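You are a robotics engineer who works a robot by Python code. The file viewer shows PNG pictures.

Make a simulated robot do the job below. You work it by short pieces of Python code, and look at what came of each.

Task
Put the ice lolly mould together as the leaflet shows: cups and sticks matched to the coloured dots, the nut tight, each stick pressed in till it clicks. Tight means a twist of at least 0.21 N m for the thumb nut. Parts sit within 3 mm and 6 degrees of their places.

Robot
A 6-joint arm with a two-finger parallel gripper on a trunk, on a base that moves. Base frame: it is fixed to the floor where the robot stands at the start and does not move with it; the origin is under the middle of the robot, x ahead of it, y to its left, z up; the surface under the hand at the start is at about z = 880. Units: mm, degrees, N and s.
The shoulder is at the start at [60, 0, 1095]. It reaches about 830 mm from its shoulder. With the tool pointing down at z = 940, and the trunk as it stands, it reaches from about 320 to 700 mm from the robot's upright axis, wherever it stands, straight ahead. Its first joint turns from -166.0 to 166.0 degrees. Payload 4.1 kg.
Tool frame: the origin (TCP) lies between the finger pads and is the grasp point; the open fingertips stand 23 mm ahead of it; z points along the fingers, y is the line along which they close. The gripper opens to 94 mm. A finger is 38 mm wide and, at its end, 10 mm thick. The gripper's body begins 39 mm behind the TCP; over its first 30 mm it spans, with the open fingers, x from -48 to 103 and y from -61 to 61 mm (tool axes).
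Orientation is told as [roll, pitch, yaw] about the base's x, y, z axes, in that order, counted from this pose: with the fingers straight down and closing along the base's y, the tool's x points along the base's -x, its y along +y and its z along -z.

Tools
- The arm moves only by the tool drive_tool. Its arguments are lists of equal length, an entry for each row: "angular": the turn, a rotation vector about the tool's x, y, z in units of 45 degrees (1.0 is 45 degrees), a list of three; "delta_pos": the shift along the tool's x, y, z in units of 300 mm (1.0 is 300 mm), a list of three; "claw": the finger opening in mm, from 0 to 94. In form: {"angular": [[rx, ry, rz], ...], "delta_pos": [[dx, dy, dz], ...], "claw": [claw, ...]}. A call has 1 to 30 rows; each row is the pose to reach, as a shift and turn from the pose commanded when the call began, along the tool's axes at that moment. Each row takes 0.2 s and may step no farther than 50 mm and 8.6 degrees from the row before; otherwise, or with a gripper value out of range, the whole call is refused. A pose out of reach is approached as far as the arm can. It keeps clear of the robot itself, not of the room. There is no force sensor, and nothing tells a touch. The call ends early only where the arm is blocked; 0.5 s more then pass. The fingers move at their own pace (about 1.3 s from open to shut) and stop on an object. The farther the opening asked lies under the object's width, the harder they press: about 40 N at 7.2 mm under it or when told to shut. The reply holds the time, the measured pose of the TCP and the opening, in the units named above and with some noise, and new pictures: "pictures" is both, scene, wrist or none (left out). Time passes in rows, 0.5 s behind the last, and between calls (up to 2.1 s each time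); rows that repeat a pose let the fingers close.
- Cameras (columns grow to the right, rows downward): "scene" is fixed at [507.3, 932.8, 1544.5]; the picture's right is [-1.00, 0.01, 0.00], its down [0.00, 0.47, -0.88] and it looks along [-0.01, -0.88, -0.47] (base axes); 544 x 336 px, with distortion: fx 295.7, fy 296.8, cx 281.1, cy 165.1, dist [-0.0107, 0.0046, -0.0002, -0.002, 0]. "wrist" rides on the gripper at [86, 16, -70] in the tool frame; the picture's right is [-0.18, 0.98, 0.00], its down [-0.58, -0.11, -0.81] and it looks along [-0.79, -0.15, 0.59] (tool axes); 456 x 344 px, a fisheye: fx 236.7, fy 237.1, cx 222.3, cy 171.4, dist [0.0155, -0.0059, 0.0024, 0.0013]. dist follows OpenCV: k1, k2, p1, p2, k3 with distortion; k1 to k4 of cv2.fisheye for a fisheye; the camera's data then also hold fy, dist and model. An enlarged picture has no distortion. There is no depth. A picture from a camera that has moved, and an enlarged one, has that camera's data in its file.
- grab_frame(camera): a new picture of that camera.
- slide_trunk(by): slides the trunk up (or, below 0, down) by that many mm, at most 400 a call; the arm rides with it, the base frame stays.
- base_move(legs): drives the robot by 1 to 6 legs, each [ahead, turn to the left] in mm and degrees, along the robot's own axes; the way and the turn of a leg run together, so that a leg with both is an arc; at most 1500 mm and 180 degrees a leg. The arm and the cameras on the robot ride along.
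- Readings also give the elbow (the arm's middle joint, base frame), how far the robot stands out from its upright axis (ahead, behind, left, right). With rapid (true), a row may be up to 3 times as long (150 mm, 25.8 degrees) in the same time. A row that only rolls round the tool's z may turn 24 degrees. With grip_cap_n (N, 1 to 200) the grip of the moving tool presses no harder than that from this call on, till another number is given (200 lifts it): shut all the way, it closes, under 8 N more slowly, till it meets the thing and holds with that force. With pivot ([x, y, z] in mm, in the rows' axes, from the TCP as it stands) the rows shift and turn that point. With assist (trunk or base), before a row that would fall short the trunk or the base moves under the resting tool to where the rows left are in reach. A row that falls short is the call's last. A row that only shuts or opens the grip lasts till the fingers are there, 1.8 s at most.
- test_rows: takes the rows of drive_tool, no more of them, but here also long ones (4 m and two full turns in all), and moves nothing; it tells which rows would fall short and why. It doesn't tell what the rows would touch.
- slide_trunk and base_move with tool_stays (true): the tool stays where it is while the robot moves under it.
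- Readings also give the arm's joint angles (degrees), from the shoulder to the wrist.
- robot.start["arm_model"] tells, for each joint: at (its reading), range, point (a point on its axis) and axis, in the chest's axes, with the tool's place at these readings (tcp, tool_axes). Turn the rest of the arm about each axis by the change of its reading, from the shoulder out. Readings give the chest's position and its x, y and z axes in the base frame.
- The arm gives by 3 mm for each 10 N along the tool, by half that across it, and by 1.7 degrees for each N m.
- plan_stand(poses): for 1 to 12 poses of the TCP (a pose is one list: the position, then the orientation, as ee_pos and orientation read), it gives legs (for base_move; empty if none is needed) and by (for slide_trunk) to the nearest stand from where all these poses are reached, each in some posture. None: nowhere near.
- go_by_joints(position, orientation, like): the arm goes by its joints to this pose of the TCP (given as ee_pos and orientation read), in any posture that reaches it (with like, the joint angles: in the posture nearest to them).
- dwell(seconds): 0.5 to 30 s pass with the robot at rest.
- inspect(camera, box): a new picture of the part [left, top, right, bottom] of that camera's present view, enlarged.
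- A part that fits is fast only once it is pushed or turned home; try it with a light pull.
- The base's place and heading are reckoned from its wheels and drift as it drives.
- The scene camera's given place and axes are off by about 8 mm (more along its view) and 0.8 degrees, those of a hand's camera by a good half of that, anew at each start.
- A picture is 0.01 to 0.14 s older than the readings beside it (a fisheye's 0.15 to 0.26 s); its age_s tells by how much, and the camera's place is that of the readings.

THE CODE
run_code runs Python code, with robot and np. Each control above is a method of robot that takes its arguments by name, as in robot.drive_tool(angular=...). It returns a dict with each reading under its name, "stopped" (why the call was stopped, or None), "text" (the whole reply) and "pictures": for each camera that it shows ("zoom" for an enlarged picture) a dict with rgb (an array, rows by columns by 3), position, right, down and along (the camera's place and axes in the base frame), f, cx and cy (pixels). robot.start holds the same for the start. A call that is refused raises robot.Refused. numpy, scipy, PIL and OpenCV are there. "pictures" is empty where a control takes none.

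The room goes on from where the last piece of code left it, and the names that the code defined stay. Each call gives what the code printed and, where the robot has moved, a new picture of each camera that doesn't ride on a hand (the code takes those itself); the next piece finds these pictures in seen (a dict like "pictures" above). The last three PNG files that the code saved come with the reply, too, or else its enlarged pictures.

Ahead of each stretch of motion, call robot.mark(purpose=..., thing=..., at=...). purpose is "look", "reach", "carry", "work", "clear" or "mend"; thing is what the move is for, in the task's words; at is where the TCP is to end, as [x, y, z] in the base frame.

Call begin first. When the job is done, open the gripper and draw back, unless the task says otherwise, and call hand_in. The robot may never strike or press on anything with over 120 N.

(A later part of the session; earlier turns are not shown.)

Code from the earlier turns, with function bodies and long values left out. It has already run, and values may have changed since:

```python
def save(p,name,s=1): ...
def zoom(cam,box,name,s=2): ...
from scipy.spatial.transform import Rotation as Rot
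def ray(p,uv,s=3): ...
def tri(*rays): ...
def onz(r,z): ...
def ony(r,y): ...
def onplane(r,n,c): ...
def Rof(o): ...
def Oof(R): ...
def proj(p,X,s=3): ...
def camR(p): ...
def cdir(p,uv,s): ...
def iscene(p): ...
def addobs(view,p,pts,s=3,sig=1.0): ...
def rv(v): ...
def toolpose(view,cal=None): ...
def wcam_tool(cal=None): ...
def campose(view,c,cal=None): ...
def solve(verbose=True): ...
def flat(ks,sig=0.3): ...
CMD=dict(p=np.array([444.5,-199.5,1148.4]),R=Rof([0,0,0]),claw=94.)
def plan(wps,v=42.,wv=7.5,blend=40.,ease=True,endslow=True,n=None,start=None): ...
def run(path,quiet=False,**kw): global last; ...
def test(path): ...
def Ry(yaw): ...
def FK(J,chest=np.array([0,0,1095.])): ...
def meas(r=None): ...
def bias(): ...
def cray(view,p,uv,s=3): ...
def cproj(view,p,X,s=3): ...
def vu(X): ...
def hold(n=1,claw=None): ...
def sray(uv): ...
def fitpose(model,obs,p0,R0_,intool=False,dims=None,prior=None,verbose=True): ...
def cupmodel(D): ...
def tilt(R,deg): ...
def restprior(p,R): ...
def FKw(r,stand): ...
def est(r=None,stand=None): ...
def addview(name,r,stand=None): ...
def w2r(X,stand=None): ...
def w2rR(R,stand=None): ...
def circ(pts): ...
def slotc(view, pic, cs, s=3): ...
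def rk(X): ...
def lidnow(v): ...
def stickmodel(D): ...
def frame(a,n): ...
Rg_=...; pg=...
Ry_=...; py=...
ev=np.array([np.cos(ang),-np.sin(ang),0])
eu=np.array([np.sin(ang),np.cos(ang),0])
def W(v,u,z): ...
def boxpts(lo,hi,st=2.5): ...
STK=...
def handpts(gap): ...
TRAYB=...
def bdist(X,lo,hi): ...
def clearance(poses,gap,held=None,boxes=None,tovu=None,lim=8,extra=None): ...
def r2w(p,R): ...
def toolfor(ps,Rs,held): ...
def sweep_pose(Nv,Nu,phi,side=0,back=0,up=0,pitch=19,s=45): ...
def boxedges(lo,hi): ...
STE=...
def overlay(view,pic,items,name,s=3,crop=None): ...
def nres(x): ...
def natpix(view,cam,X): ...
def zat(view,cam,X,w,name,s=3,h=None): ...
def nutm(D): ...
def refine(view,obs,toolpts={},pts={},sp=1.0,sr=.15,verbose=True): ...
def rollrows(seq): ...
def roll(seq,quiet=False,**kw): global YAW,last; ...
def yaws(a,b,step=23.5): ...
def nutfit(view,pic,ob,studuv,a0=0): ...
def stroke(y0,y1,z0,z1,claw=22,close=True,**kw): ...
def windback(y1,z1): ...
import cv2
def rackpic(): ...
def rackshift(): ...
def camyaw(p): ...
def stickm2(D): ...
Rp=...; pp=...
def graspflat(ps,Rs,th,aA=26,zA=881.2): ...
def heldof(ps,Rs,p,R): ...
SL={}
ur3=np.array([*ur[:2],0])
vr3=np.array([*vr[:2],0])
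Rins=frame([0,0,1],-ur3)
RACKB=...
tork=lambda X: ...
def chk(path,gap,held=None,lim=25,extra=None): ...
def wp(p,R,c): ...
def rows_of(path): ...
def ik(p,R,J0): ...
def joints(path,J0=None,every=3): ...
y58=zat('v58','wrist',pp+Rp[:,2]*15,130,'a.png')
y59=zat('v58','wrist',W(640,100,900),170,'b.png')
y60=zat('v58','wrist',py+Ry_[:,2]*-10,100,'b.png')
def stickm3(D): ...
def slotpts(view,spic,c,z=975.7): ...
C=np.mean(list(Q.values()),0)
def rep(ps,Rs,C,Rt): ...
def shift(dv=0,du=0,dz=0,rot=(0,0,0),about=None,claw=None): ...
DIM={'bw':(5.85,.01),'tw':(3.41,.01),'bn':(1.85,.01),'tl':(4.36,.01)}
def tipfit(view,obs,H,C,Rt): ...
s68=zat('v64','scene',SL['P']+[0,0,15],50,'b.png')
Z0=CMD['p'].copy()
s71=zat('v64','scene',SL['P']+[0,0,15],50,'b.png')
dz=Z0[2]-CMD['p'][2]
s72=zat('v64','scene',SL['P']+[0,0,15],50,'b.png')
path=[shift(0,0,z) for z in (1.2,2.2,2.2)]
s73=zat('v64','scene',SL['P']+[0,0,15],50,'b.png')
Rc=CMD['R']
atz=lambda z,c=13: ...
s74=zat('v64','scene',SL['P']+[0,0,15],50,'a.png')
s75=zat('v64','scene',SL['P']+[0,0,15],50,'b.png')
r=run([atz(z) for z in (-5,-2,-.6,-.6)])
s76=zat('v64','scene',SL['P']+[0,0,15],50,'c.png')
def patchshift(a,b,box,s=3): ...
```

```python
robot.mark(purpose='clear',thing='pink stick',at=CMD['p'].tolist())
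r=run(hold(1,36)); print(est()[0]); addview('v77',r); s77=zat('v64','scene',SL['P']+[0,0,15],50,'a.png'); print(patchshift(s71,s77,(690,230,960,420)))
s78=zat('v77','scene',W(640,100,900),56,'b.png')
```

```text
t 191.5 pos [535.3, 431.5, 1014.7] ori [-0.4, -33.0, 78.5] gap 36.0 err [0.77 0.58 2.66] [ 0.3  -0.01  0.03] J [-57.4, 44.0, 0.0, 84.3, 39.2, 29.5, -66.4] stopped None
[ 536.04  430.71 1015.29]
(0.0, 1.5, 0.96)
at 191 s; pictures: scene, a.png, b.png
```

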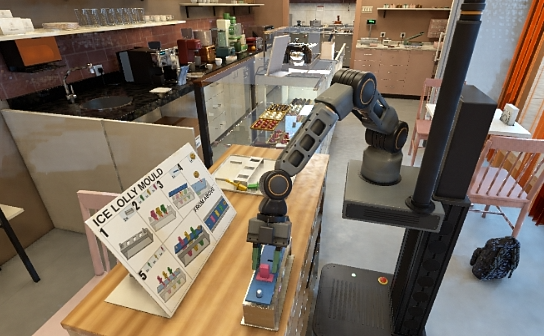

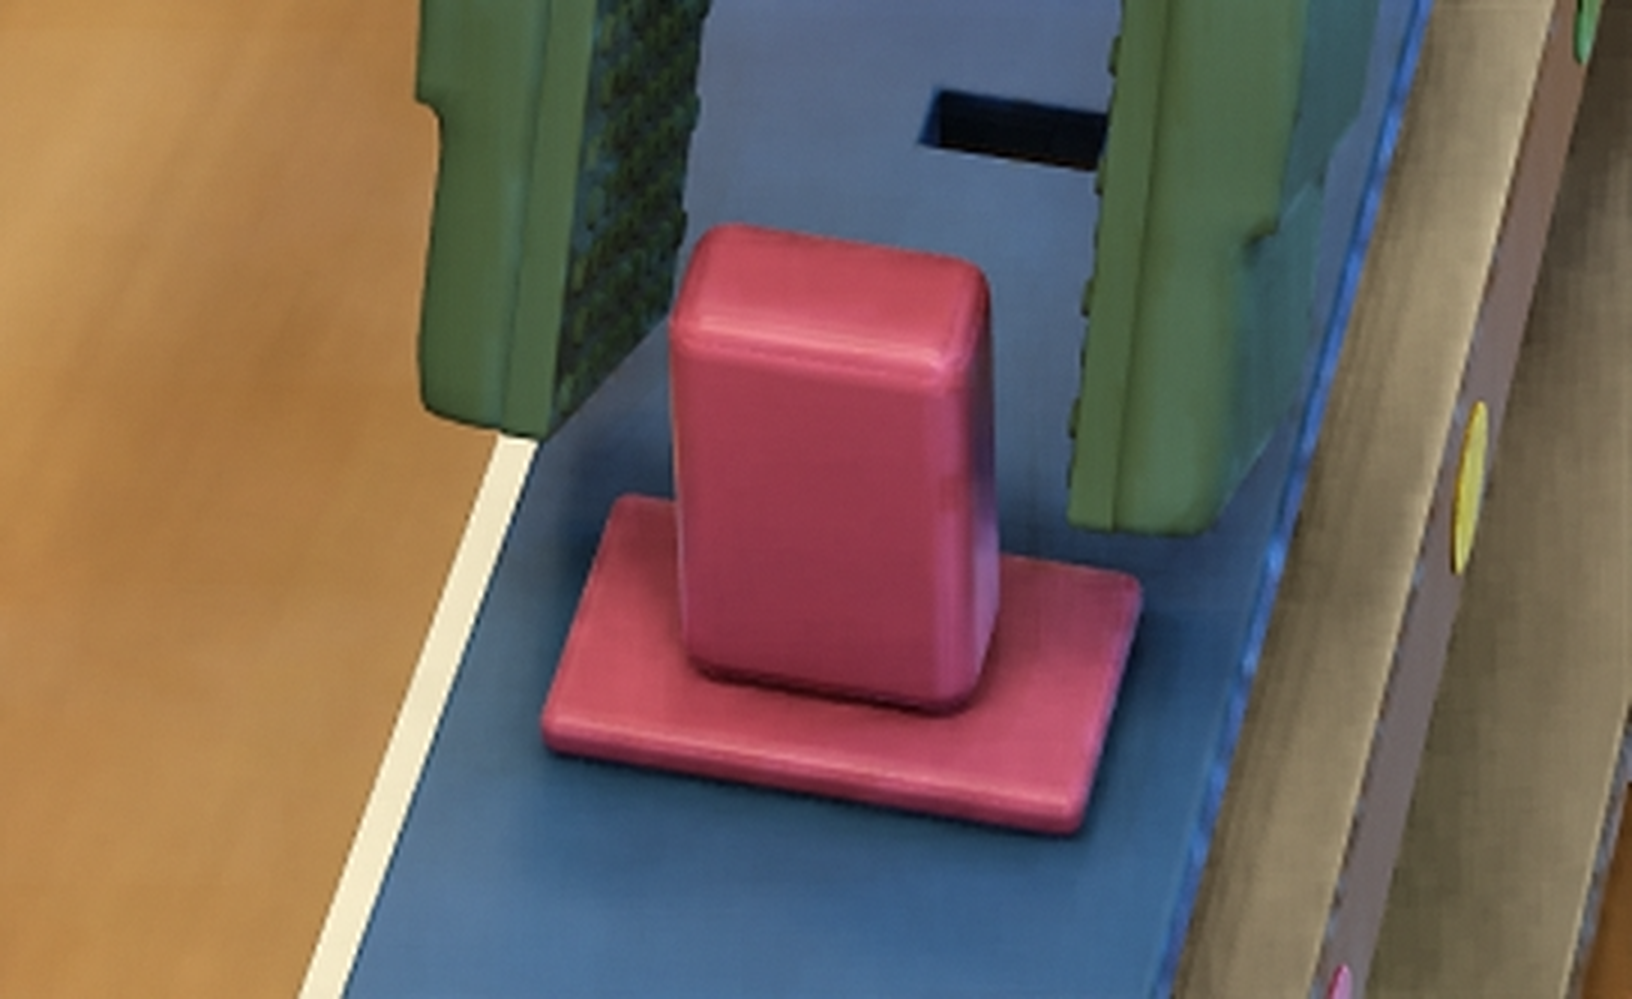

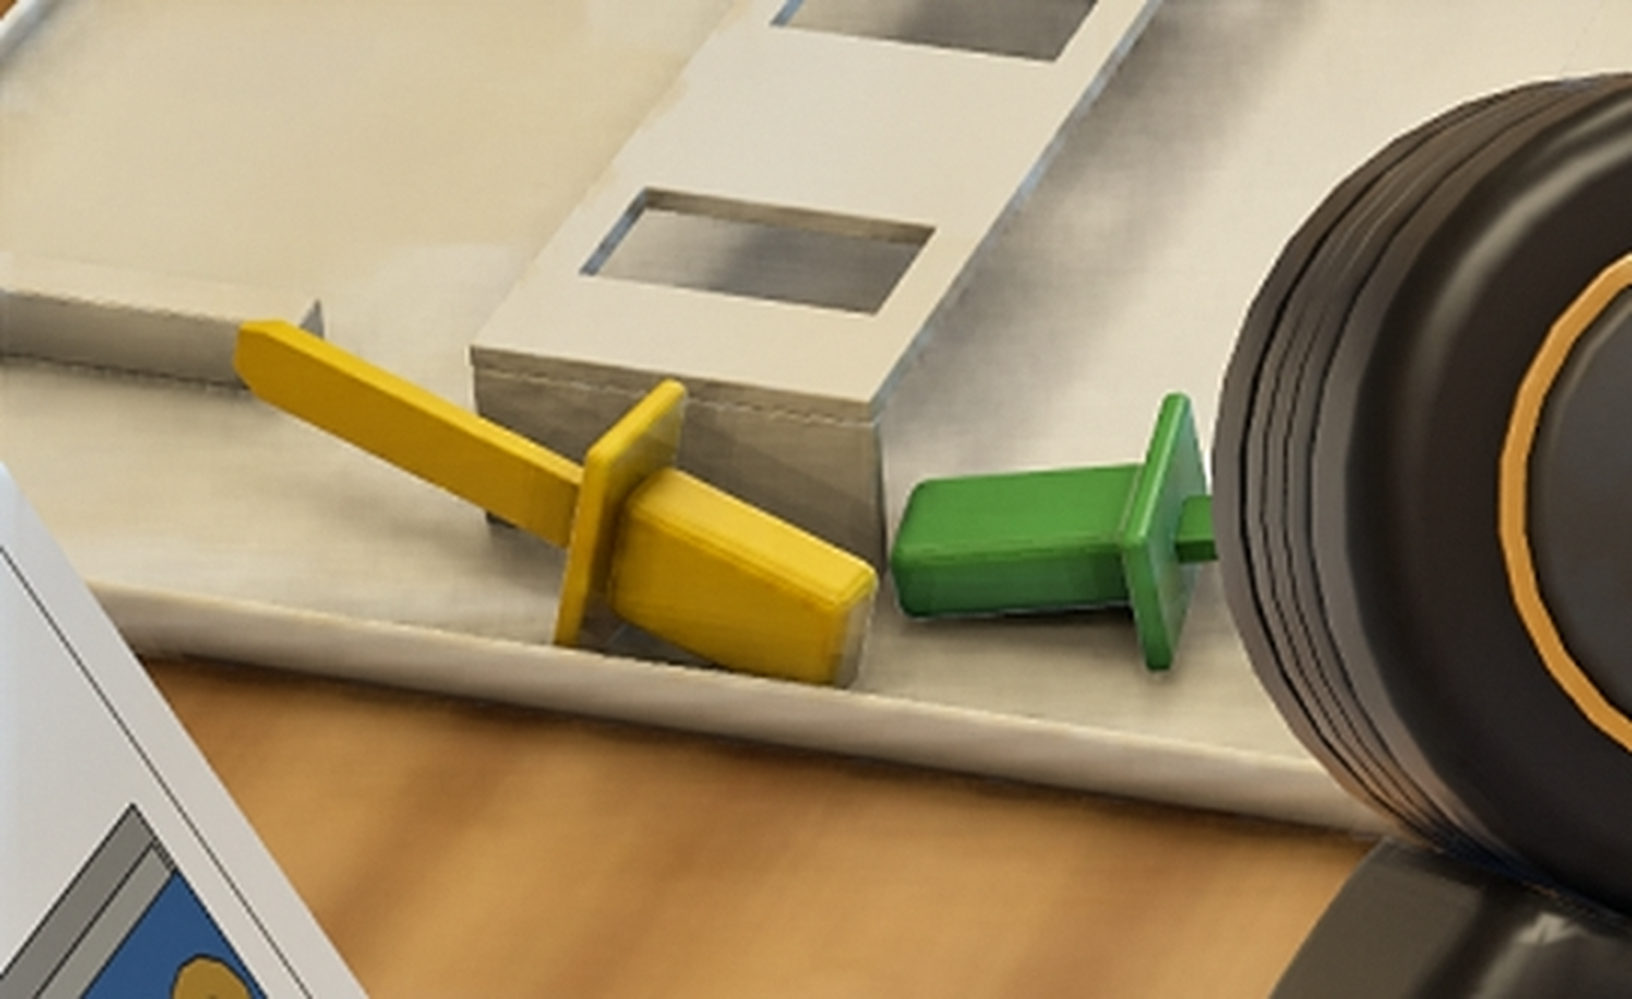

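```python
LS={k:onz(cray('v77',s78,uv),913.2) for k,uv in {'a':(472,346),'b':(869,403),'h1':(646,187),'h2':(936,227),'h3':(876,315),'h4':(580,275)}.items()}
print({k:vu(v) for k,v in LS.items()})
M=stickm3({}); pts=dict(LS); ob58={'f-+':(376,528),'f++':(938,441)}; pts.update({k:pp+Rp@np.array(M[k]) for k in ob58})
tp,tR=refine('v58',[(y60,{'a':(660,417),'b':(1084,329),'h1':(760,116),'h2':(1064,38),'h3':(1047,195),'h4':(733,267)},3),(y58,ob58,3)],pts=pts,sp=1.2,sr=.15)
oy1={'f+-':(839,392),'f++':(795,535),'h+-':(1187,579),'h++':(1172,640),'T-+':(440,556),'S-+':(490,586),'S+-':(411,466)}
oy2={'f+-':(674,388),'f++':(596,460),'h+-':(869,576),'h++':(836,606),'T-+':(234,363),'S-+':(254,397),'S+-':(283,321),'T++':(241,331)}
py,Ry_,_=fitpose(stickm3,[('v58',y60,oy1,3),('v77',s78,oy2,3)],py,Ry_,dims=DIM)
toVU=np.array([[*ev[:2],0],[*eu[:2],0],[0,0,1]]); print(vu(py),toVU@Ry_, 'min z',min((py+X@Ry_.T)[:,2].min() for X in STK.values()))
og1={'f-+':(1046,147),'f++':(1069,331),'f+-':(1143,436),'h-+':(906,327),'h++':(917,408),'h+-':(953,448)}
og2={'f-+':(1175,400),'f++':(1134,541),'f+-':(1157,662),'h-+':(921,487),'h++':(901,552),'h+-':(912,608)}
pg2,Rg2,_=fitpose(stickm3,[('v58',y59,og1,3),('v77',s78,og2,3)],pg,Rg_,dims=DIM,prior=lambda p,R:[(p[2]-894.7)/.4,R[2,0]/.004,(R[2,2]+.135)/.006]); print(vu(pg2),toVU@Rg2)
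overlay('v58',y59,[(STE,py,Ry_,'cyan'),(STE,pg2,Rg2,'red')],'a.png',crop=(100,0,1368,800)); overlay('v77',s78,[(STE,py,Ry_,'cyan'),(STE,pg2,Rg2,'red')],'b.png')
print('rim',[vu(onz(cray('v58',y60,uv),893)) for uv in [(600,858),(1000,788),(1340,735)]],[vu(onz(cray('v77',s78,uv),893)) for uv in [(300,610),(560,645),(1000,708)]])
```

```text
{'a': array([696.7 ,  90.91, 913.2 ]), 'b': array([637.39,  90.62, 913.2 ]), 'h1': array([689.96,  43.33, 913.2 ]), 'h2': array([645.35,  43.08, 913.2 ]), 'h3': array([644.92,  68.24, 913.2 ]), 'h4': array([689.57,  68.91, 913.2 ])}
view off [ 0.09  0.65 -1.28] [0.14 0.08 0.24] res [0.2, 0.2, 0.1, 0.1, 0.1, 0.2, 0.2, 0.2]
fit p [673.01 -69.68 903.43] +- [0.25 0.72 0.43] [0.84 0.41 0.27] res [0.4, 0.3, 0.4, 0.3, 0.4, 0.5, 0.4, 0.2, 0.3, 0.5, 0.2, 1.1, 0.5, 0.3, 0.4] {'bw': 5.85, 'tw': 3.41, 'bn': 1.85, 'tl': 4.36}
[666.76 115.03 903.43] [[-0.23  0.16 -0.96]
 [ 0.05  0.99  0.15]
 [ 0.97 -0.01 -0.24]] min z 883.1930079954643
fit p [595.85 -81.45 894.55] +- [0.16 0.66 0.38] [0.22 0.29 0.45] res [0.2, 1.4, 0.2, 0.0, 0.7, 0.6, 0.3, 0.4, 0.4, 0.4, 0.6, 0.1] {'bw': 5.85, 'tw': 3.41, 'bn': 1.85, 'tl': 4.36}
[595.66  82.82 894.55] [[-0.18  0.13  0.97]
 [ 0.98  0.03  0.18]
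 [-0.    0.99 -0.14]]
rim [array([723.67, 131.63, 893.  ]), array([661.94, 130.52, 893.  ]), array([613.63, 130.62, 893.  ])] [array([706.49, 131.54, 893.  ]), array([668.47, 130.32, 893.  ]), array([604.92, 129.17, 893.  ])]
at 191 s; pictures: a.png, b.png
```

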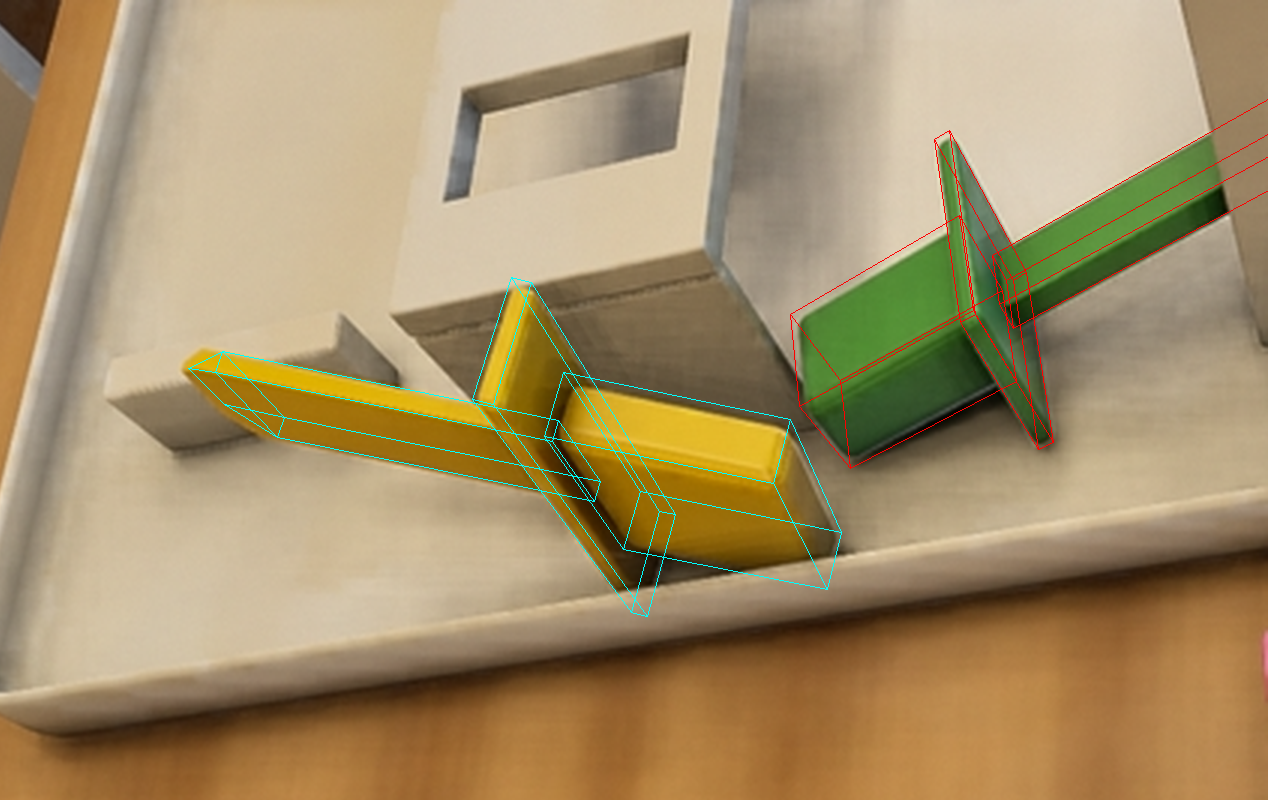

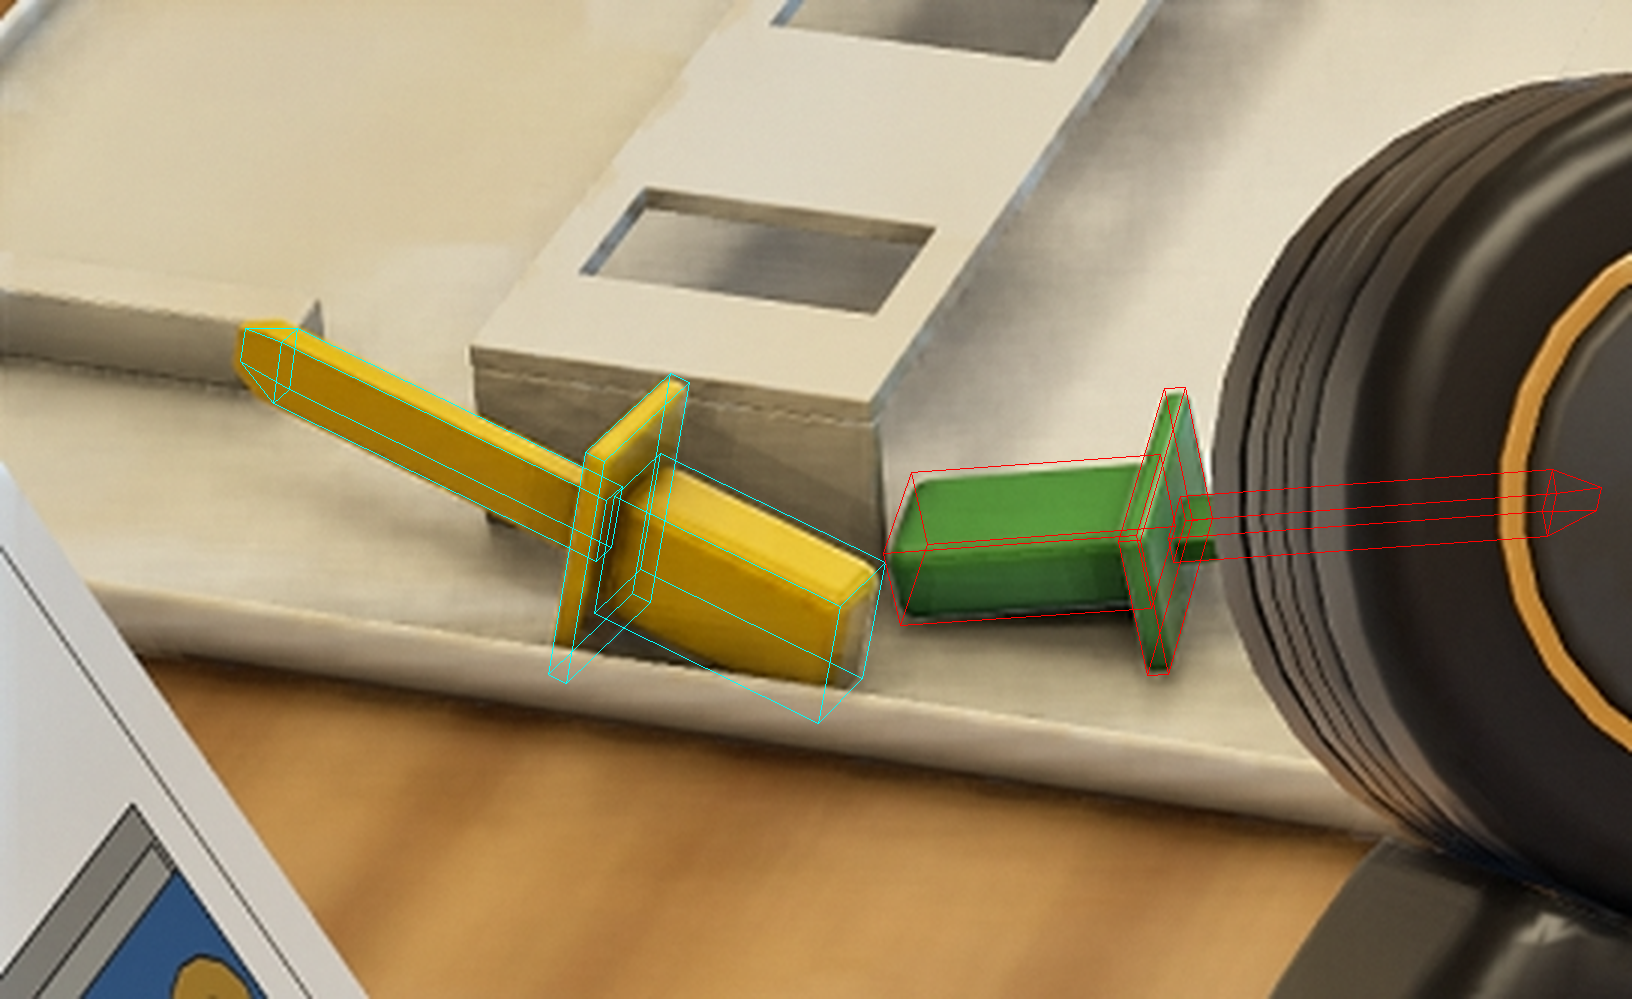

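```python
pg,Rg_=pg2,Rg2
TRAYB['rim+u']=((460,128.5,880),(826,135,893)); TRAYB['lowleg+']=((637,87,880),(697,91.3,910)); TRAYB['lowtop']=((637,-128.5,909.8),(697,91.3,913.3))
def graspedge(ps,Rs,th,aA,zA):
    t=np.radians(th); z=Rs@np.array([-np.sin(t),0,-np.cos(t)]); x=Rs@np.array([np.cos(t),0,-np.sin(t)]); R=np.array([x,np.cross(z,x),z]).T
    A0=ps+Rs[:,2]*aA; A=A0+Rs[:,0]*(zA-A0[2])/Rs[2,0]
    return A+19*x-23*z,R
RinsY=frame([0,0,1],-ur3); print(RinsY[:,0]@vr3)
PINK={'pink':(C+[0,0,.3],Rins)}
for th,aA in [(38,26),(44,28),(50,31),(56,34)]:
    gp,gR=graspedge(py,Ry_,th,aA,895.5); Hy=heldof(py,Ry_,gp,gR)
    print(th,vu(gp),Oof(gR),'tcp',Ry_.T@(gp-py),'A',Ry_.T@(gp+gR@[-19,0,23]-py))
    print('  ',clearance([(gp,gR)],22,lim=14,extra={'green':(pg,Rg_),'yel':(py,Ry_)}))
    ipy,iRy=toolfor(SL['Y'],RinsY,Hy); print('  ',clearance([(ipy,iRy)],22,boxes=RACKB,tovu=tork,lim=14,extra=PINK))
    for J0 in ([-20,40,0,110,0,30,-150],[-20,40,0,110,-100,40,-50],[-20,40,0,110,60,-40,150]):
        J,e=ik(w2r(gp),w2rR(gR),J0); print('   ',np.round(J),round(e,1))
    print('   ins',np.round(ik(w2r(ipy),w2rR(iRy),[-70,40,0,100,-50,40,100])[0]))
```

```text
-0.9999999999999999
38 [629.28 121.31 922.27] [  1.29  65.76 156.23] tcp [27.33 -0.   32.43] A [-1.8 -0.  26. ]
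   {('finger', 'lowtop'): (5.8, 0), ('finger', 'lowleg+'): (6.0, 0), ('finger', 'floor'): (12.0, 0), ('finger', 'rim+u'): (2.4, 0), ('finger', 'green'): (3.0, 0), ('finger', 'yel'): (4.7, 0), ('body', 'talltop'): (-2.0, 0), ('body', 'tallleg+'): (-1.5, 0), ('body', 'rim+u'): (6.8, 0)}
   {('finger', 'lid'): (2.3, 0)}
    [ -21.   50.    0.  118.   35.  -56. -188.] 0.0
    [ -21.   50.    0.  118. -145.   56.   -8.] 0.0
    [-21.  50.   0. 118.  35. -56. 172.] 0.0
   ins [-74.  44.   0.  87. -52.  48. 107.]
44 [630.08 121.19 923.5 ] [  1.05  59.76 155.96] tcp [28.33  0.   31.35] A [-1.31  0.   28.  ]
   {('finger', 'lowtop'): (5.8, 0), ('finger', 'lowleg+'): (6.0, 0), ('finger', 'floor'): (12.0, 0), ('finger', 'rim+u'): (2.4, 0), ('finger', 'green'): (2.6, 0), ('finger', 'yel'): (3.2, 0), ('body', 'talltop'): (-1.8, 0), ('body', 'tallleg+'): (-0.5, 0)}
   {('finger', 'lid'): (1.3, 0)}
    [ -20.   47.    0.  118.   37.  -48. -191.] 0.0
    [ -20.   47.    0.  118. -143.   48.  -11.] 0.0
    [-20.  47.   0. 118.  37. -48. 169.] 0.0
   ins [-75.  45.   0.  88. -60.  50. 115.]
50 [629.98 121.22 924.42] [  0.89  53.76 155.78] tcp [29.26 -0.   31.23] A [-0.58 -0.   31.  ]
   {('finger', 'lowtop'): (5.9, 0), ('finger', 'lowleg+'): (6.2, 0), ('finger', 'floor'): (12.0, 0), ('finger', 'rim+u'): (2.4, 0), ('finger', 'green'): (1.1, 0), ('finger', 'yel'): (2.4, 0), ('body', 'talltop'): (-1.1, 0), ('body', 'tallleg+'): (-0.4, 0)}
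   {('finger', 'lid'): (1.6, 0)}
    [ -19.   45.    0.  117.   40.  -39. -194.] 0.0
    [ -19.   45.    0.  117. -141.   39.  -14.] 0.0
    [-19.  45.   0. 117.  40. -39. 166.] 0.0
   ins [-77.  46.   0.  89. -68.  52. 122.]
56 [629.95 121.22 925.03] [  0.79  47.76 155.64] tcp [29.85  0.   31.11] A [ 0.16  0.   34.  ]
   {('finger', 'lowtop'): (5.8, 0), ('finger', 'lowleg+'): (6.3, 0), ('finger', 'floor'): (12.0, 0), ('finger', 'rim+u'): (2.4, 0), ('finger', 'green'): (0.3, 0), ('finger', 'yel'): (1.4, 0), ('body', 'talltop'): (2.6, 0), ('body', 'tallleg+'): (5.5, 0)}
   {('finger', 'lid'): (2.2, 0)}
    [ -19.   43.    0.  116.   44.  -31. -200.] 0.0
    [ -19.   43.    0.  116. -136.   31.  -20.] 0.0
    [-19.  43.   0. 116.  44. -31. 160.] 0.0
   ins [-78.  47.   0.  90. -75.  56. 128.]
at 191 s; pictures: none, as the robot has not moved
```

```python
best=None
for th,aA,rl,yw,zA in [(52,32,0,0,895.5),(52,32,6,2,896.3),(52,32,8,3,896.5),(55,33.5,6,2,896.3),(55,33.5,4,2,896),(52,32,4,4,896),(52,32,10,0,896.7)]:
    c=py+Ry_[:,2]*25
    ah=Ry_[:,2]*[1,1,0]; ah/=np.linalg.norm(ah)
    Qr=rv([0,0,-np.radians(yw)])@rv(ah*np.radians(rl))
    ps2,Rs2=c+Qr@(py-c),Qr@Ry_
    gp,gR=graspedge(ps2,Rs2,th,aA,zA)
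    print(th,rl,yw,vu(gp),vu(gp-100*gR[:,2]),'A',Rs2.T@(gp+gR@[-19,0,23]-ps2))
    print('  ',clearance([(gp,gR)],22,lim=14,extra={'green':(pg,Rg_),'yel':(py,Ry_)}))
```

```text
52 0 0 [629.96 121.22 924.66] [552.53 134.4  986.55] A [-0.33  0.   32.  ]
   {('finger', 'lowtop'): (5.8, 0), ('finger', 'lowleg+'): (6.2, 0), ('finger', 'floor'): (12.0, 0), ('finger', 'rim+u'): (2.4, 0), ('finger', 'green'): (0.6, 0), ('finger', 'yel'): (1.9, 0), ('body', 'talltop'): (-1.0, 0), ('body', 'tallleg+'): (1.5, 0)}
52 6 2 [630.43 124.58 925.27] [554.75 146.79 986.74] A [ 0.49  0.   32.  ]
   {('finger', 'lowtop'): (7.7, 0), ('finger', 'lowleg+'): (7.9, 0), ('finger', 'floor'): (11.2, 0), ('finger', 'rim+u'): (1.6, 0), ('finger', 'table'): (13.9, 0), ('finger', 'green'): (3.4, 0), ('finger', 'yel'): (2.6, 0), ('body', 'talltop'): (3.1, 0), ('body', 'tallleg+'): (4.8, 0)}
52 8 3 [630.69 125.78 925.33] [555.86 151.4  986.52] A [ 0.69  0.   32.  ]
   {('finger', 'lowtop'): (8.3, 0), ('finger', 'lowleg+'): (8.4, 0), ('finger', 'floor'): (10.9, 0), ('finger', 'rim+u'): (1.3, 0), ('finger', 'table'): (13.4, 0), ('finger', 'green'): (4.3, 0), ('finger', 'yel'): (3.0, 0), ('body', 'talltop'): (6.2, 0), ('body', 'tallleg+'): (7.2, 0)}
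55 6 2 [630.42 124.61 925.56] [558.12 146.62 991.03] A [ 0.85 -0.   33.5 ]
   {('finger', 'lowtop'): (7.8, 0), ('finger', 'lowleg+'): (8.0, 0), ('finger', 'floor'): (11.3, 0), ('finger', 'rim+u'): (1.8, 0), ('finger', 'table'): (13.9, 0), ('finger', 'green'): (3.2, 0), ('finger', 'yel'): (2.4, 0), ('body', 'talltop'): (5.9, 0), ('body', 'tallleg+'): (7.9, 0)}
55 4 2 [630.3  123.61 925.36] [557.55 143.38 991.06] A [ 0.55  0.   33.5 ]
   {('finger', 'lowtop'): (7.1, 0), ('finger', 'lowleg+'): (7.4, 0), ('finger', 'floor'): (11.5, 0), ('finger', 'rim+u'): (1.9, 0), ('finger', 'green'): (2.2, 0), ('finger', 'yel'): (1.6, 0), ('body', 'talltop'): (4.0, 0), ('body', 'tallleg+'): (6.2, 0)}
52 4 4 [630.48 124.02 925.07] [555.13 146.77 986.76] A [ 0.18  0.   32.  ]
   {('finger', 'lowtop'): (7.0, 0), ('finger', 'lowleg+'): (7.3, 0), ('finger', 'floor'): (11.5, 0), ('finger', 'rim+u'): (1.9, 0), ('finger', 'green'): (2.3, 0), ('finger', 'yel'): (1.3, 0), ('body', 'talltop'): (3.9, 0), ('body', 'tallleg+'): (4.0, 0)}
52 10 0 [630.46 126.14 925.37] [554.73 149.91 986.19] A [ 0.89 -0.   32.  ]
   {('finger', 'lowtop'): (8.7, 0), ('finger', 'lowleg+'): (8.5, 0), ('finger', 'floor'): (10.5, 0), ('finger', 'rim+u'): (0.9, 0), ('finger', 'table'): (12.9, 0), ('finger', 'green'): (5.3, 0), ('finger', 'yel'): (3.2, 0), ('body', 'talltop'): (6.1, 0), ('body', 'tallleg+'): (7.9, 0)}
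at 191 s; pictures: none, as the robot has not moved
```

```python
def ygrasp(py,Ry_,th=55,aA=33.5,rl=7,yw=2.5,zA=896.6):
    c=py+Ry_[:,2]*25; ah=Ry_[:,2]*[1,1,0]; ah/=np.linalg.norm(ah)
    Qr=rv([0,0,-np.radians(yw)])@rv(ah*np.radians(rl)); ps2,Rs2=c+Qr@(py-c),Qr@Ry_
    gp,gR=graspedge(ps2,Rs2,th,aA,zA); return gp,gR,heldof(ps2,Rs2,gp,gR)
gp,gR,Hy=ygrasp(py,Ry_); print(gp,Oof(gR)); print(clearance([(gp,gR)],22,lim=14,extra={'green':(pg,Rg_),'yel':(py,Ry_)}))
pre=gp+[0,0,24]-gR[:,2]*6
cp,cR=r2w(CMD['p'],CMD['R'])
path=plan([wp(cp+[0,0,58]-ur3*12,tilt(cR,5),36),wp([575,220,1075],tilt(Ry(100),16),24),wp([625,20,1010],tilt(Ry(132),42),22),wp(pre+[0,0,16],gR,22),wp(pre,gR,22)],v=42,wv=7.5); path+=[path[-1]]*2
print(len(path)); chk(path,36,extra=PINK); print(test(path)); J=joints(path,every=1)
ipy,iRy=toolfor(SL['Y'],RinsY,Hy); print(ipy,Oof(iRy),clearance([(ipy,iRy)],12,boxes=RACKB,tovu=tork,lim=25,extra=PINK))
```

```text
[640.88 -50.04 925.79] [ 11.34  48.22 161.06]
{('finger', 'lowtop'): (8.1, 0), ('finger', 'lowleg+'): (8.3, 0), ('finger', 'floor'): (11.3, 0), ('finger', 'rim+u'): (1.8, 0), ('finger', 'table'): (13.8, 0), ('finger', 'green'): (3.9, 0), ('finger', 'yel'): (2.6, 0), ('body', 'talltop'): (6.9, 0), ('body', 'tallleg+'): (9.1, 0)}
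21
 rack {('finger', 'pink'): (6.2, 0)}
 tray {('finger', 'lowtop'): (19.8, 20), ('finger', 'lowleg+'): (22.3, 18), ('body', 'talltop'): (23.7, 20)}
every row is in reach
[[ -58.   42.   84.   33.   32.  -60.    0.    6.]
 [ -57.   39.   83.   26.   37.  -54.    0.    7.]
 [ -56.   38.   82.   19.   44.  -51.    0.    8.]
 [ -55.   37.   82.   12.   49.  -52.    0.    6.]
 [ -53.   37.   81.    6.   55.  -53.    0.    6.]
 [ -52.   37.   81.    1.   59.  -54.    0.    6.]
 [ -51.   36.   81.   -5.   63.  -56.    0.    6.]
 [ -49.   36.   82.  -11.   66.  -58.    0.    6.]
 [ -48.   36.   84.  -17.   67.  -60.    0.    6.]
 [ -46.   35.   89.  -24.   63.  -63.    0.    7.]
 [ -43.   34.   94.  -31.   58.  -65.    0.    8.]
 [ -41.   33.   99.  -40.   53.  -66.    0.    9.]
 [ -38.   33.  103.  -50.   47.  -64.    0.   10.]
 [ -34.   33.  107.  -62.   43.  -61.    0.   12.]
 [ -31.   34.  110.  -75.   39.  -57.    0.   13.]
 [ -28.   35.  113.  -88.   36.  -52.    0.   13.]
 [ -25.   36.  115. -103.   34.  -47.    0.   15.]
 [ -22.   38.  116. -114.   33.  -42.    0.   11.]
 [ -22.   40.  116. -116.   34.  -39.    0.    3.]
 [ -22.   40.  116. -116.   34.  -39.    0.    0.]
 [ -22.   40.  116. -116.   34.  -39.    0.    0.]]
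max step 14.9 max err 0.0
[ 500.92  400.85 1006.83] [ -0.  -55.  -11.8] {('finger', 'lid'): (2.1, 0), ('finger', 'rack'): (20.6, 0)}
at 191 s; pictures: scene
```

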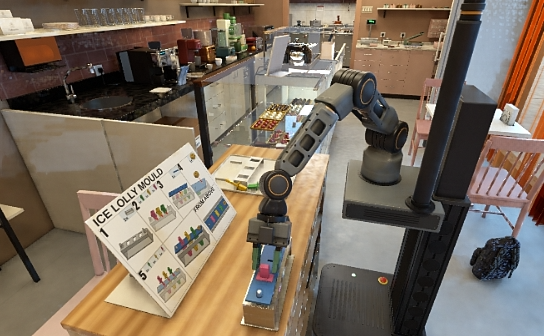

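```python
robot.mark(purpose='reach',thing='yellow stick',at=w2r(gp).tolist())
r=run(path); addview('v80',r); print(toolpose('v80')[0]-pre)
y80=zat('v80','wrist',py+Ry_[:,2]*10,170,'a.png'); s80=zat('v80','scene',W(610,110,925),70,'b.png')
overlay('v80',y80,[(STE,py,Ry_,'cyan'),(STE,pg,Rg_,'red')],'c.png')
```

```text
t 195.7 pos [638.1, -45.6, 951.9] ori [11.3, 48.2, 161.4] gap 22.9 err [ 1.91  0.31 -1.81] [0.03 0.01 0.14] J [-22.0, 40.1, 0.0, 115.3, -116.6, 33.7, -39.3] stopped None
[ 1.88  0.14 -0.66]
at 196 s; pictures: scene, a.png, b.png, c.png
```

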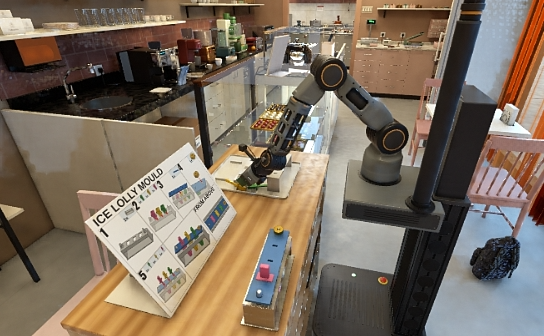

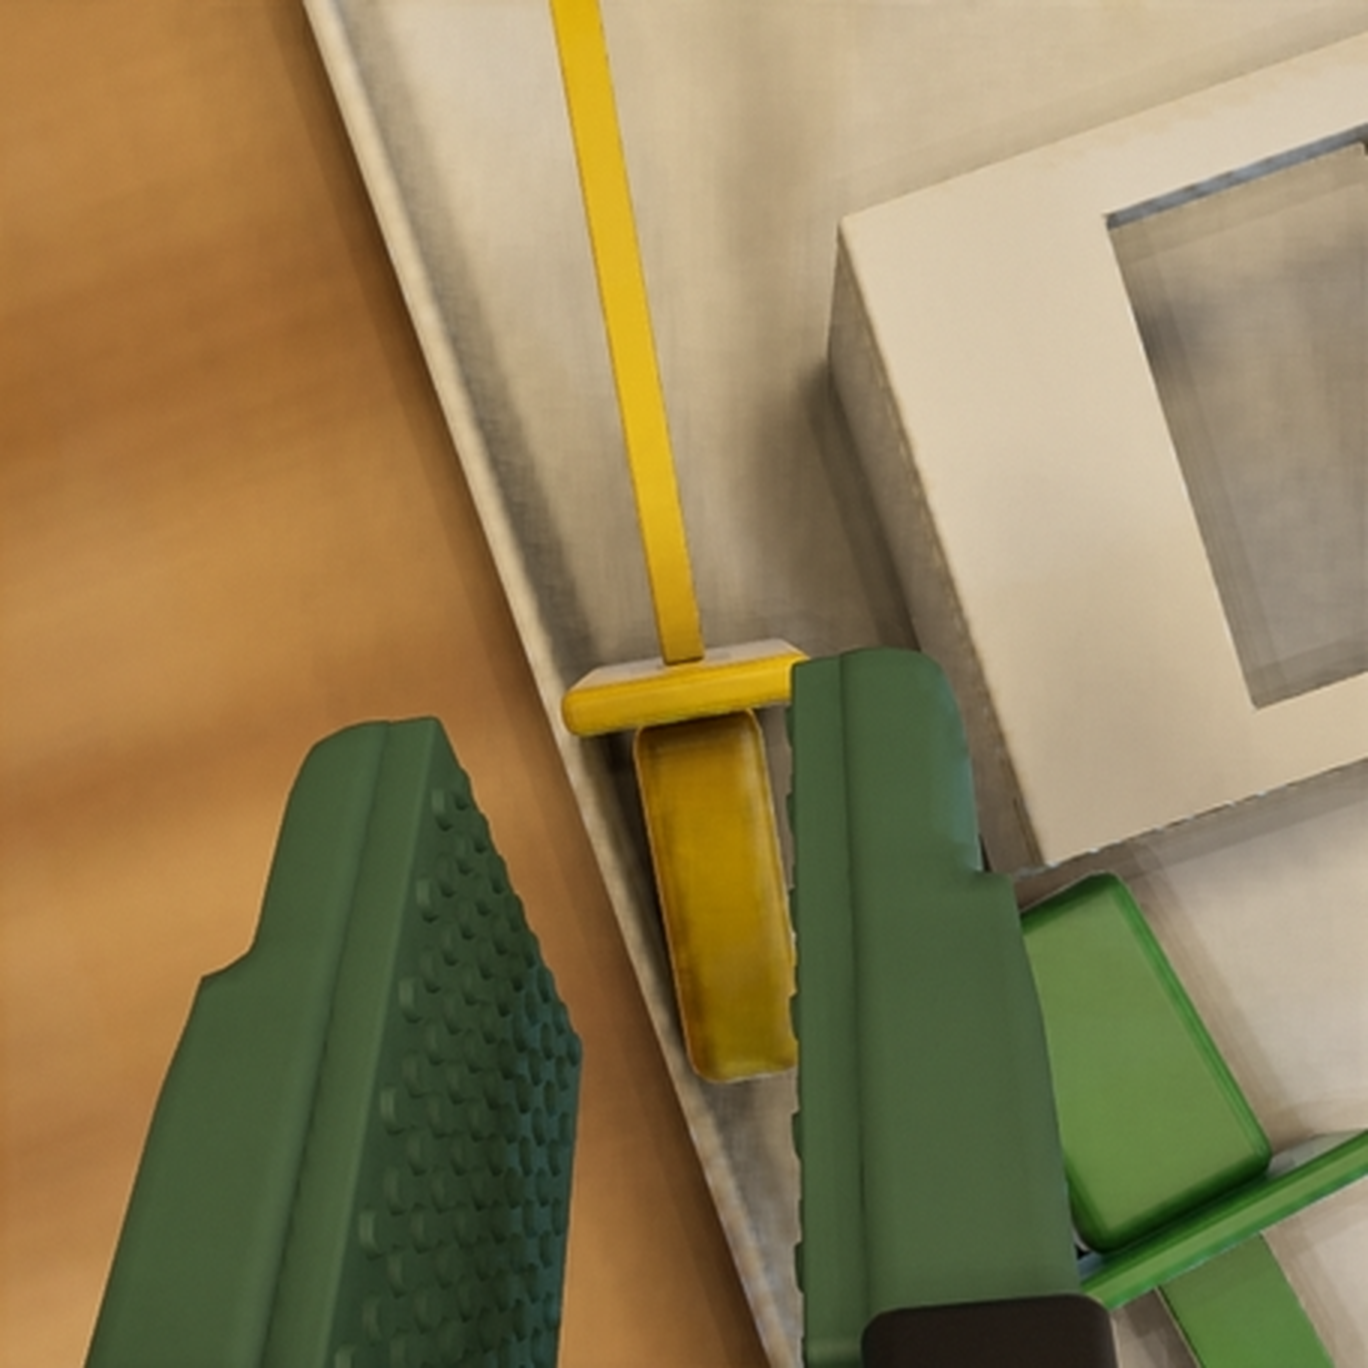

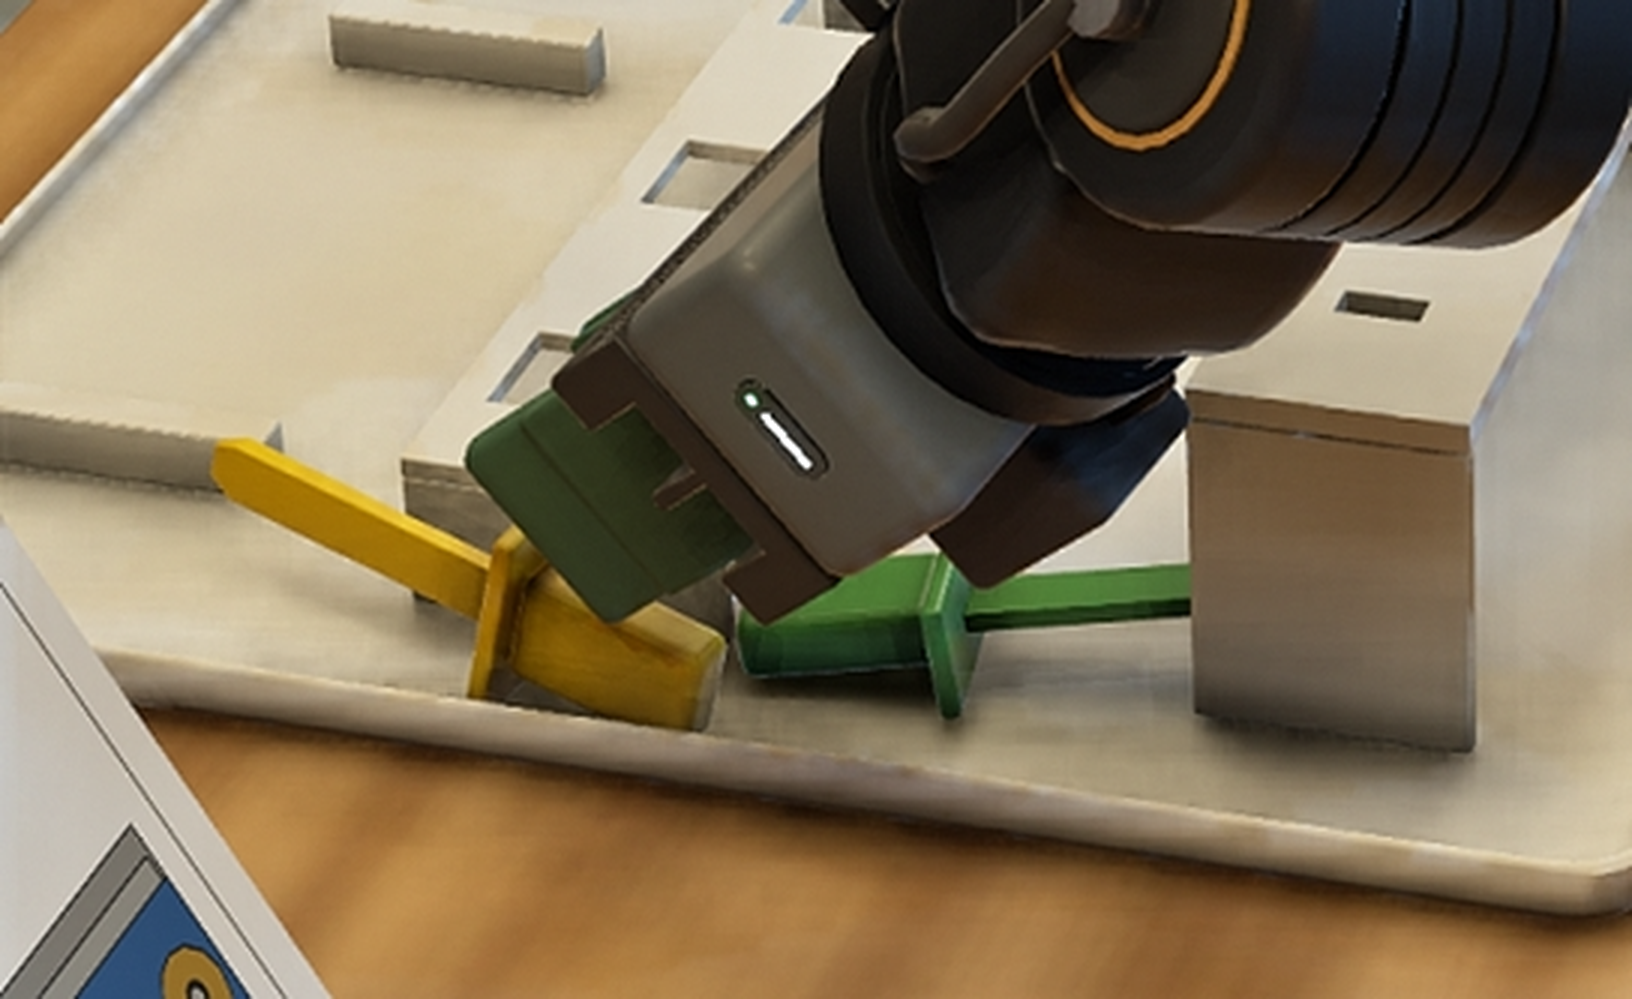

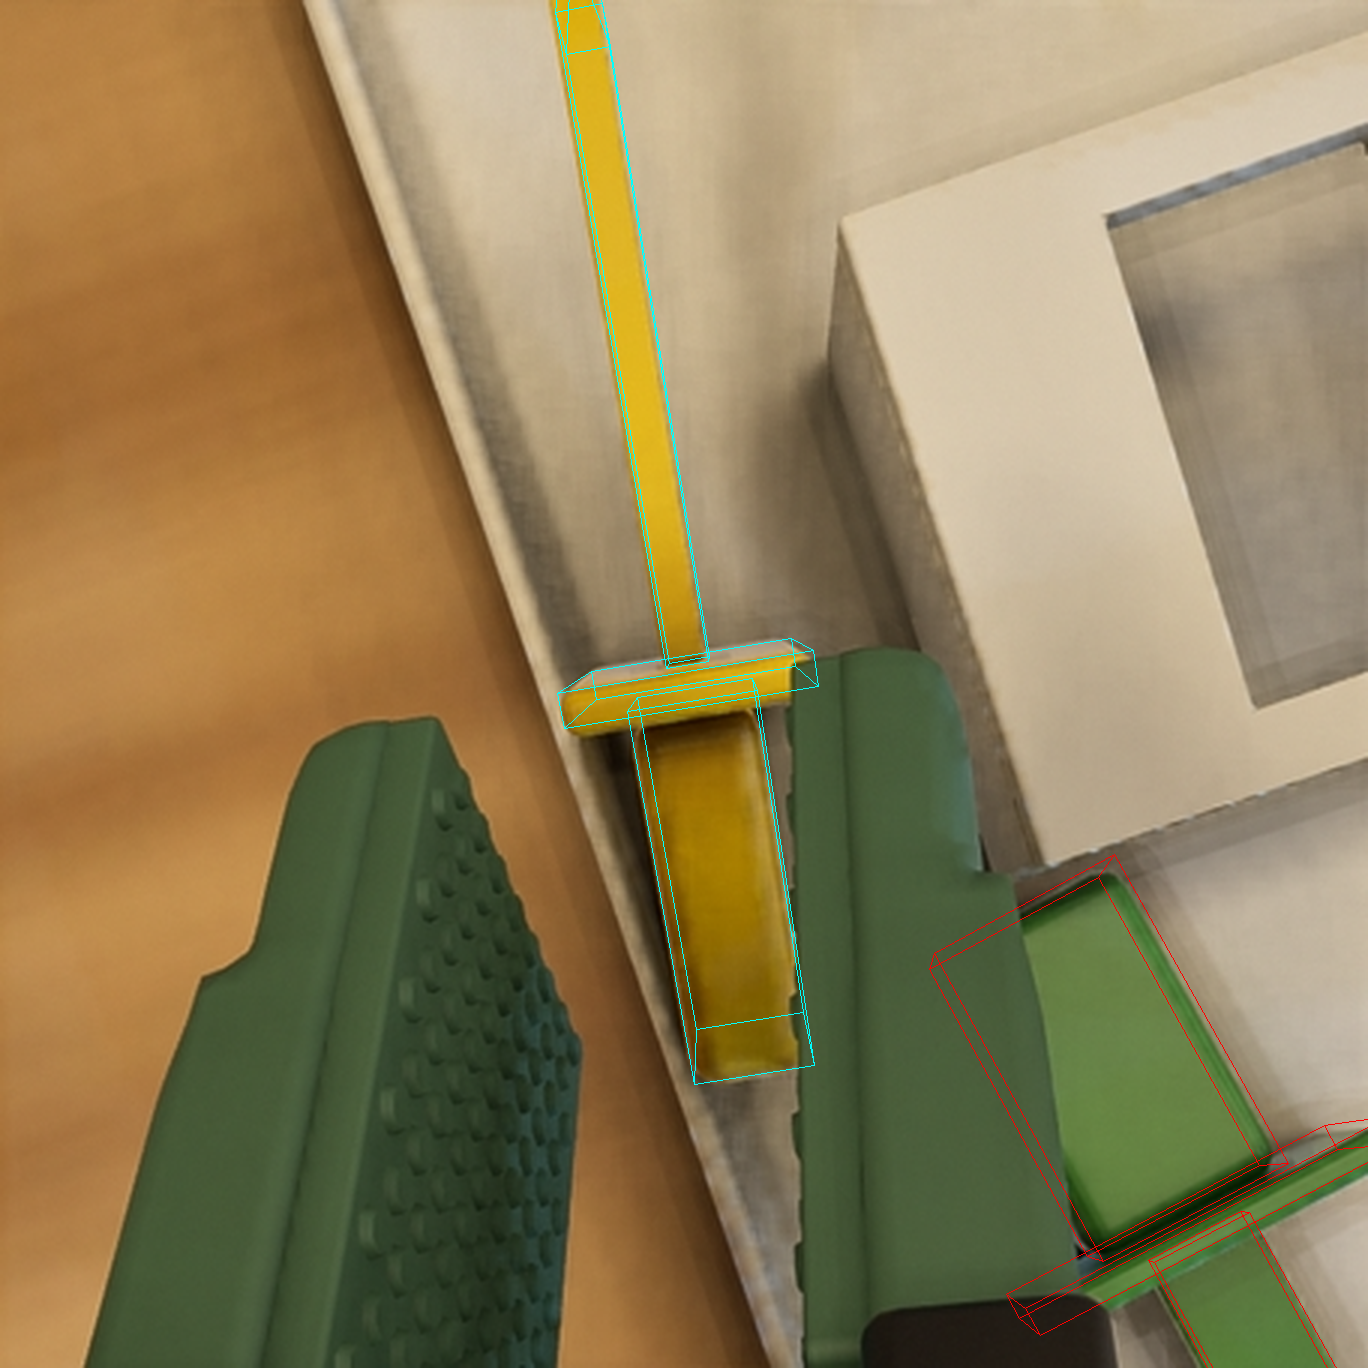

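```python
tp,tR=toolpose('v80')
print(cproj('v80',s80,np.array([tp+tR@q for q in [(-19,-19.5,23),(19,-19.5,23),(-27,-48,-39),(27,-48,-39),(-48,-17,-52),(-48,-17,-98)]])))
tp,tR=refine('v80',[(y80,{'a':(842,217),'b':(1045,868),'h4':(1104,214),'h3':(1256,709)},3),(s80,{'A':(612,627),'B':(462,450)},3)],pts=LS,toolpts={'A':(-19,-19.5,23),'B':(19,-19.5,23)},sp=1.2,sr=.12)
print(tp-pre,np.degrees(Rot.from_matrix(tR@gR.T).as_rotvec()))
```

```text
[[ 615.37  619.41]
 [ 465.38  449.67]
 [ 764.7   635.34]
 [ 540.27  380.03]
 [ 996.2   591.81]
 [1167.59  494.87]]
view off [ 0.4   0.42 -0.68] [ 0.05  0.01 -0.02] res [0.4, 0.2, 0.4, 0.2, 0.5, 0.8]
[ 2.28  0.55 -1.34] [ 0.09 -0.02  0.17]
at 196 s; pictures: none, as the robot has not moved
```

```python
g1=gp+[-2.1,-.5,.9]
path=plan([wp(g1+[0,0,12]-gR[:,2]*1.5,gR,22),wp(g1,gR,22)],v=10,blend=6); path+=[path[-1]]
r=run(path); addview('v81',r); print(toolpose('v81')[0]-gp)
y81=zat('v81','wrist',py+Ry_[:,2]*10,190,'a.png'); s81=zat('v80','scene',W(610,110,925),70,'b.png')
overlay('v81',y81,[(STE,py,Ry_,'cyan'),(STE,pg,Rg_,'red')],'a.png')
tp,tR=toolpose('v81'); print(cproj('v81',s81,np.array([gp+gR@q for q in [(-19,-19.5,23),(19,-19.5,23)]])))
```

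```text
t 196.9 pos [640.6, -49.4, 927.4] ori [11.3, 48.3, 161.4] gap 22.9 err [ 2.73 -0.45  0.71] [-0.   -0.09  0.14] J [-21.5, 44.5, 0.0, 113.5, -120.5, 34.8, -35.1] stopped None
[ 0.81 -0.83  2.03]
[[616.03 746.59]
 [468.14 579.69]]
at 197 s; pictures: scene, b.png, a.png
```

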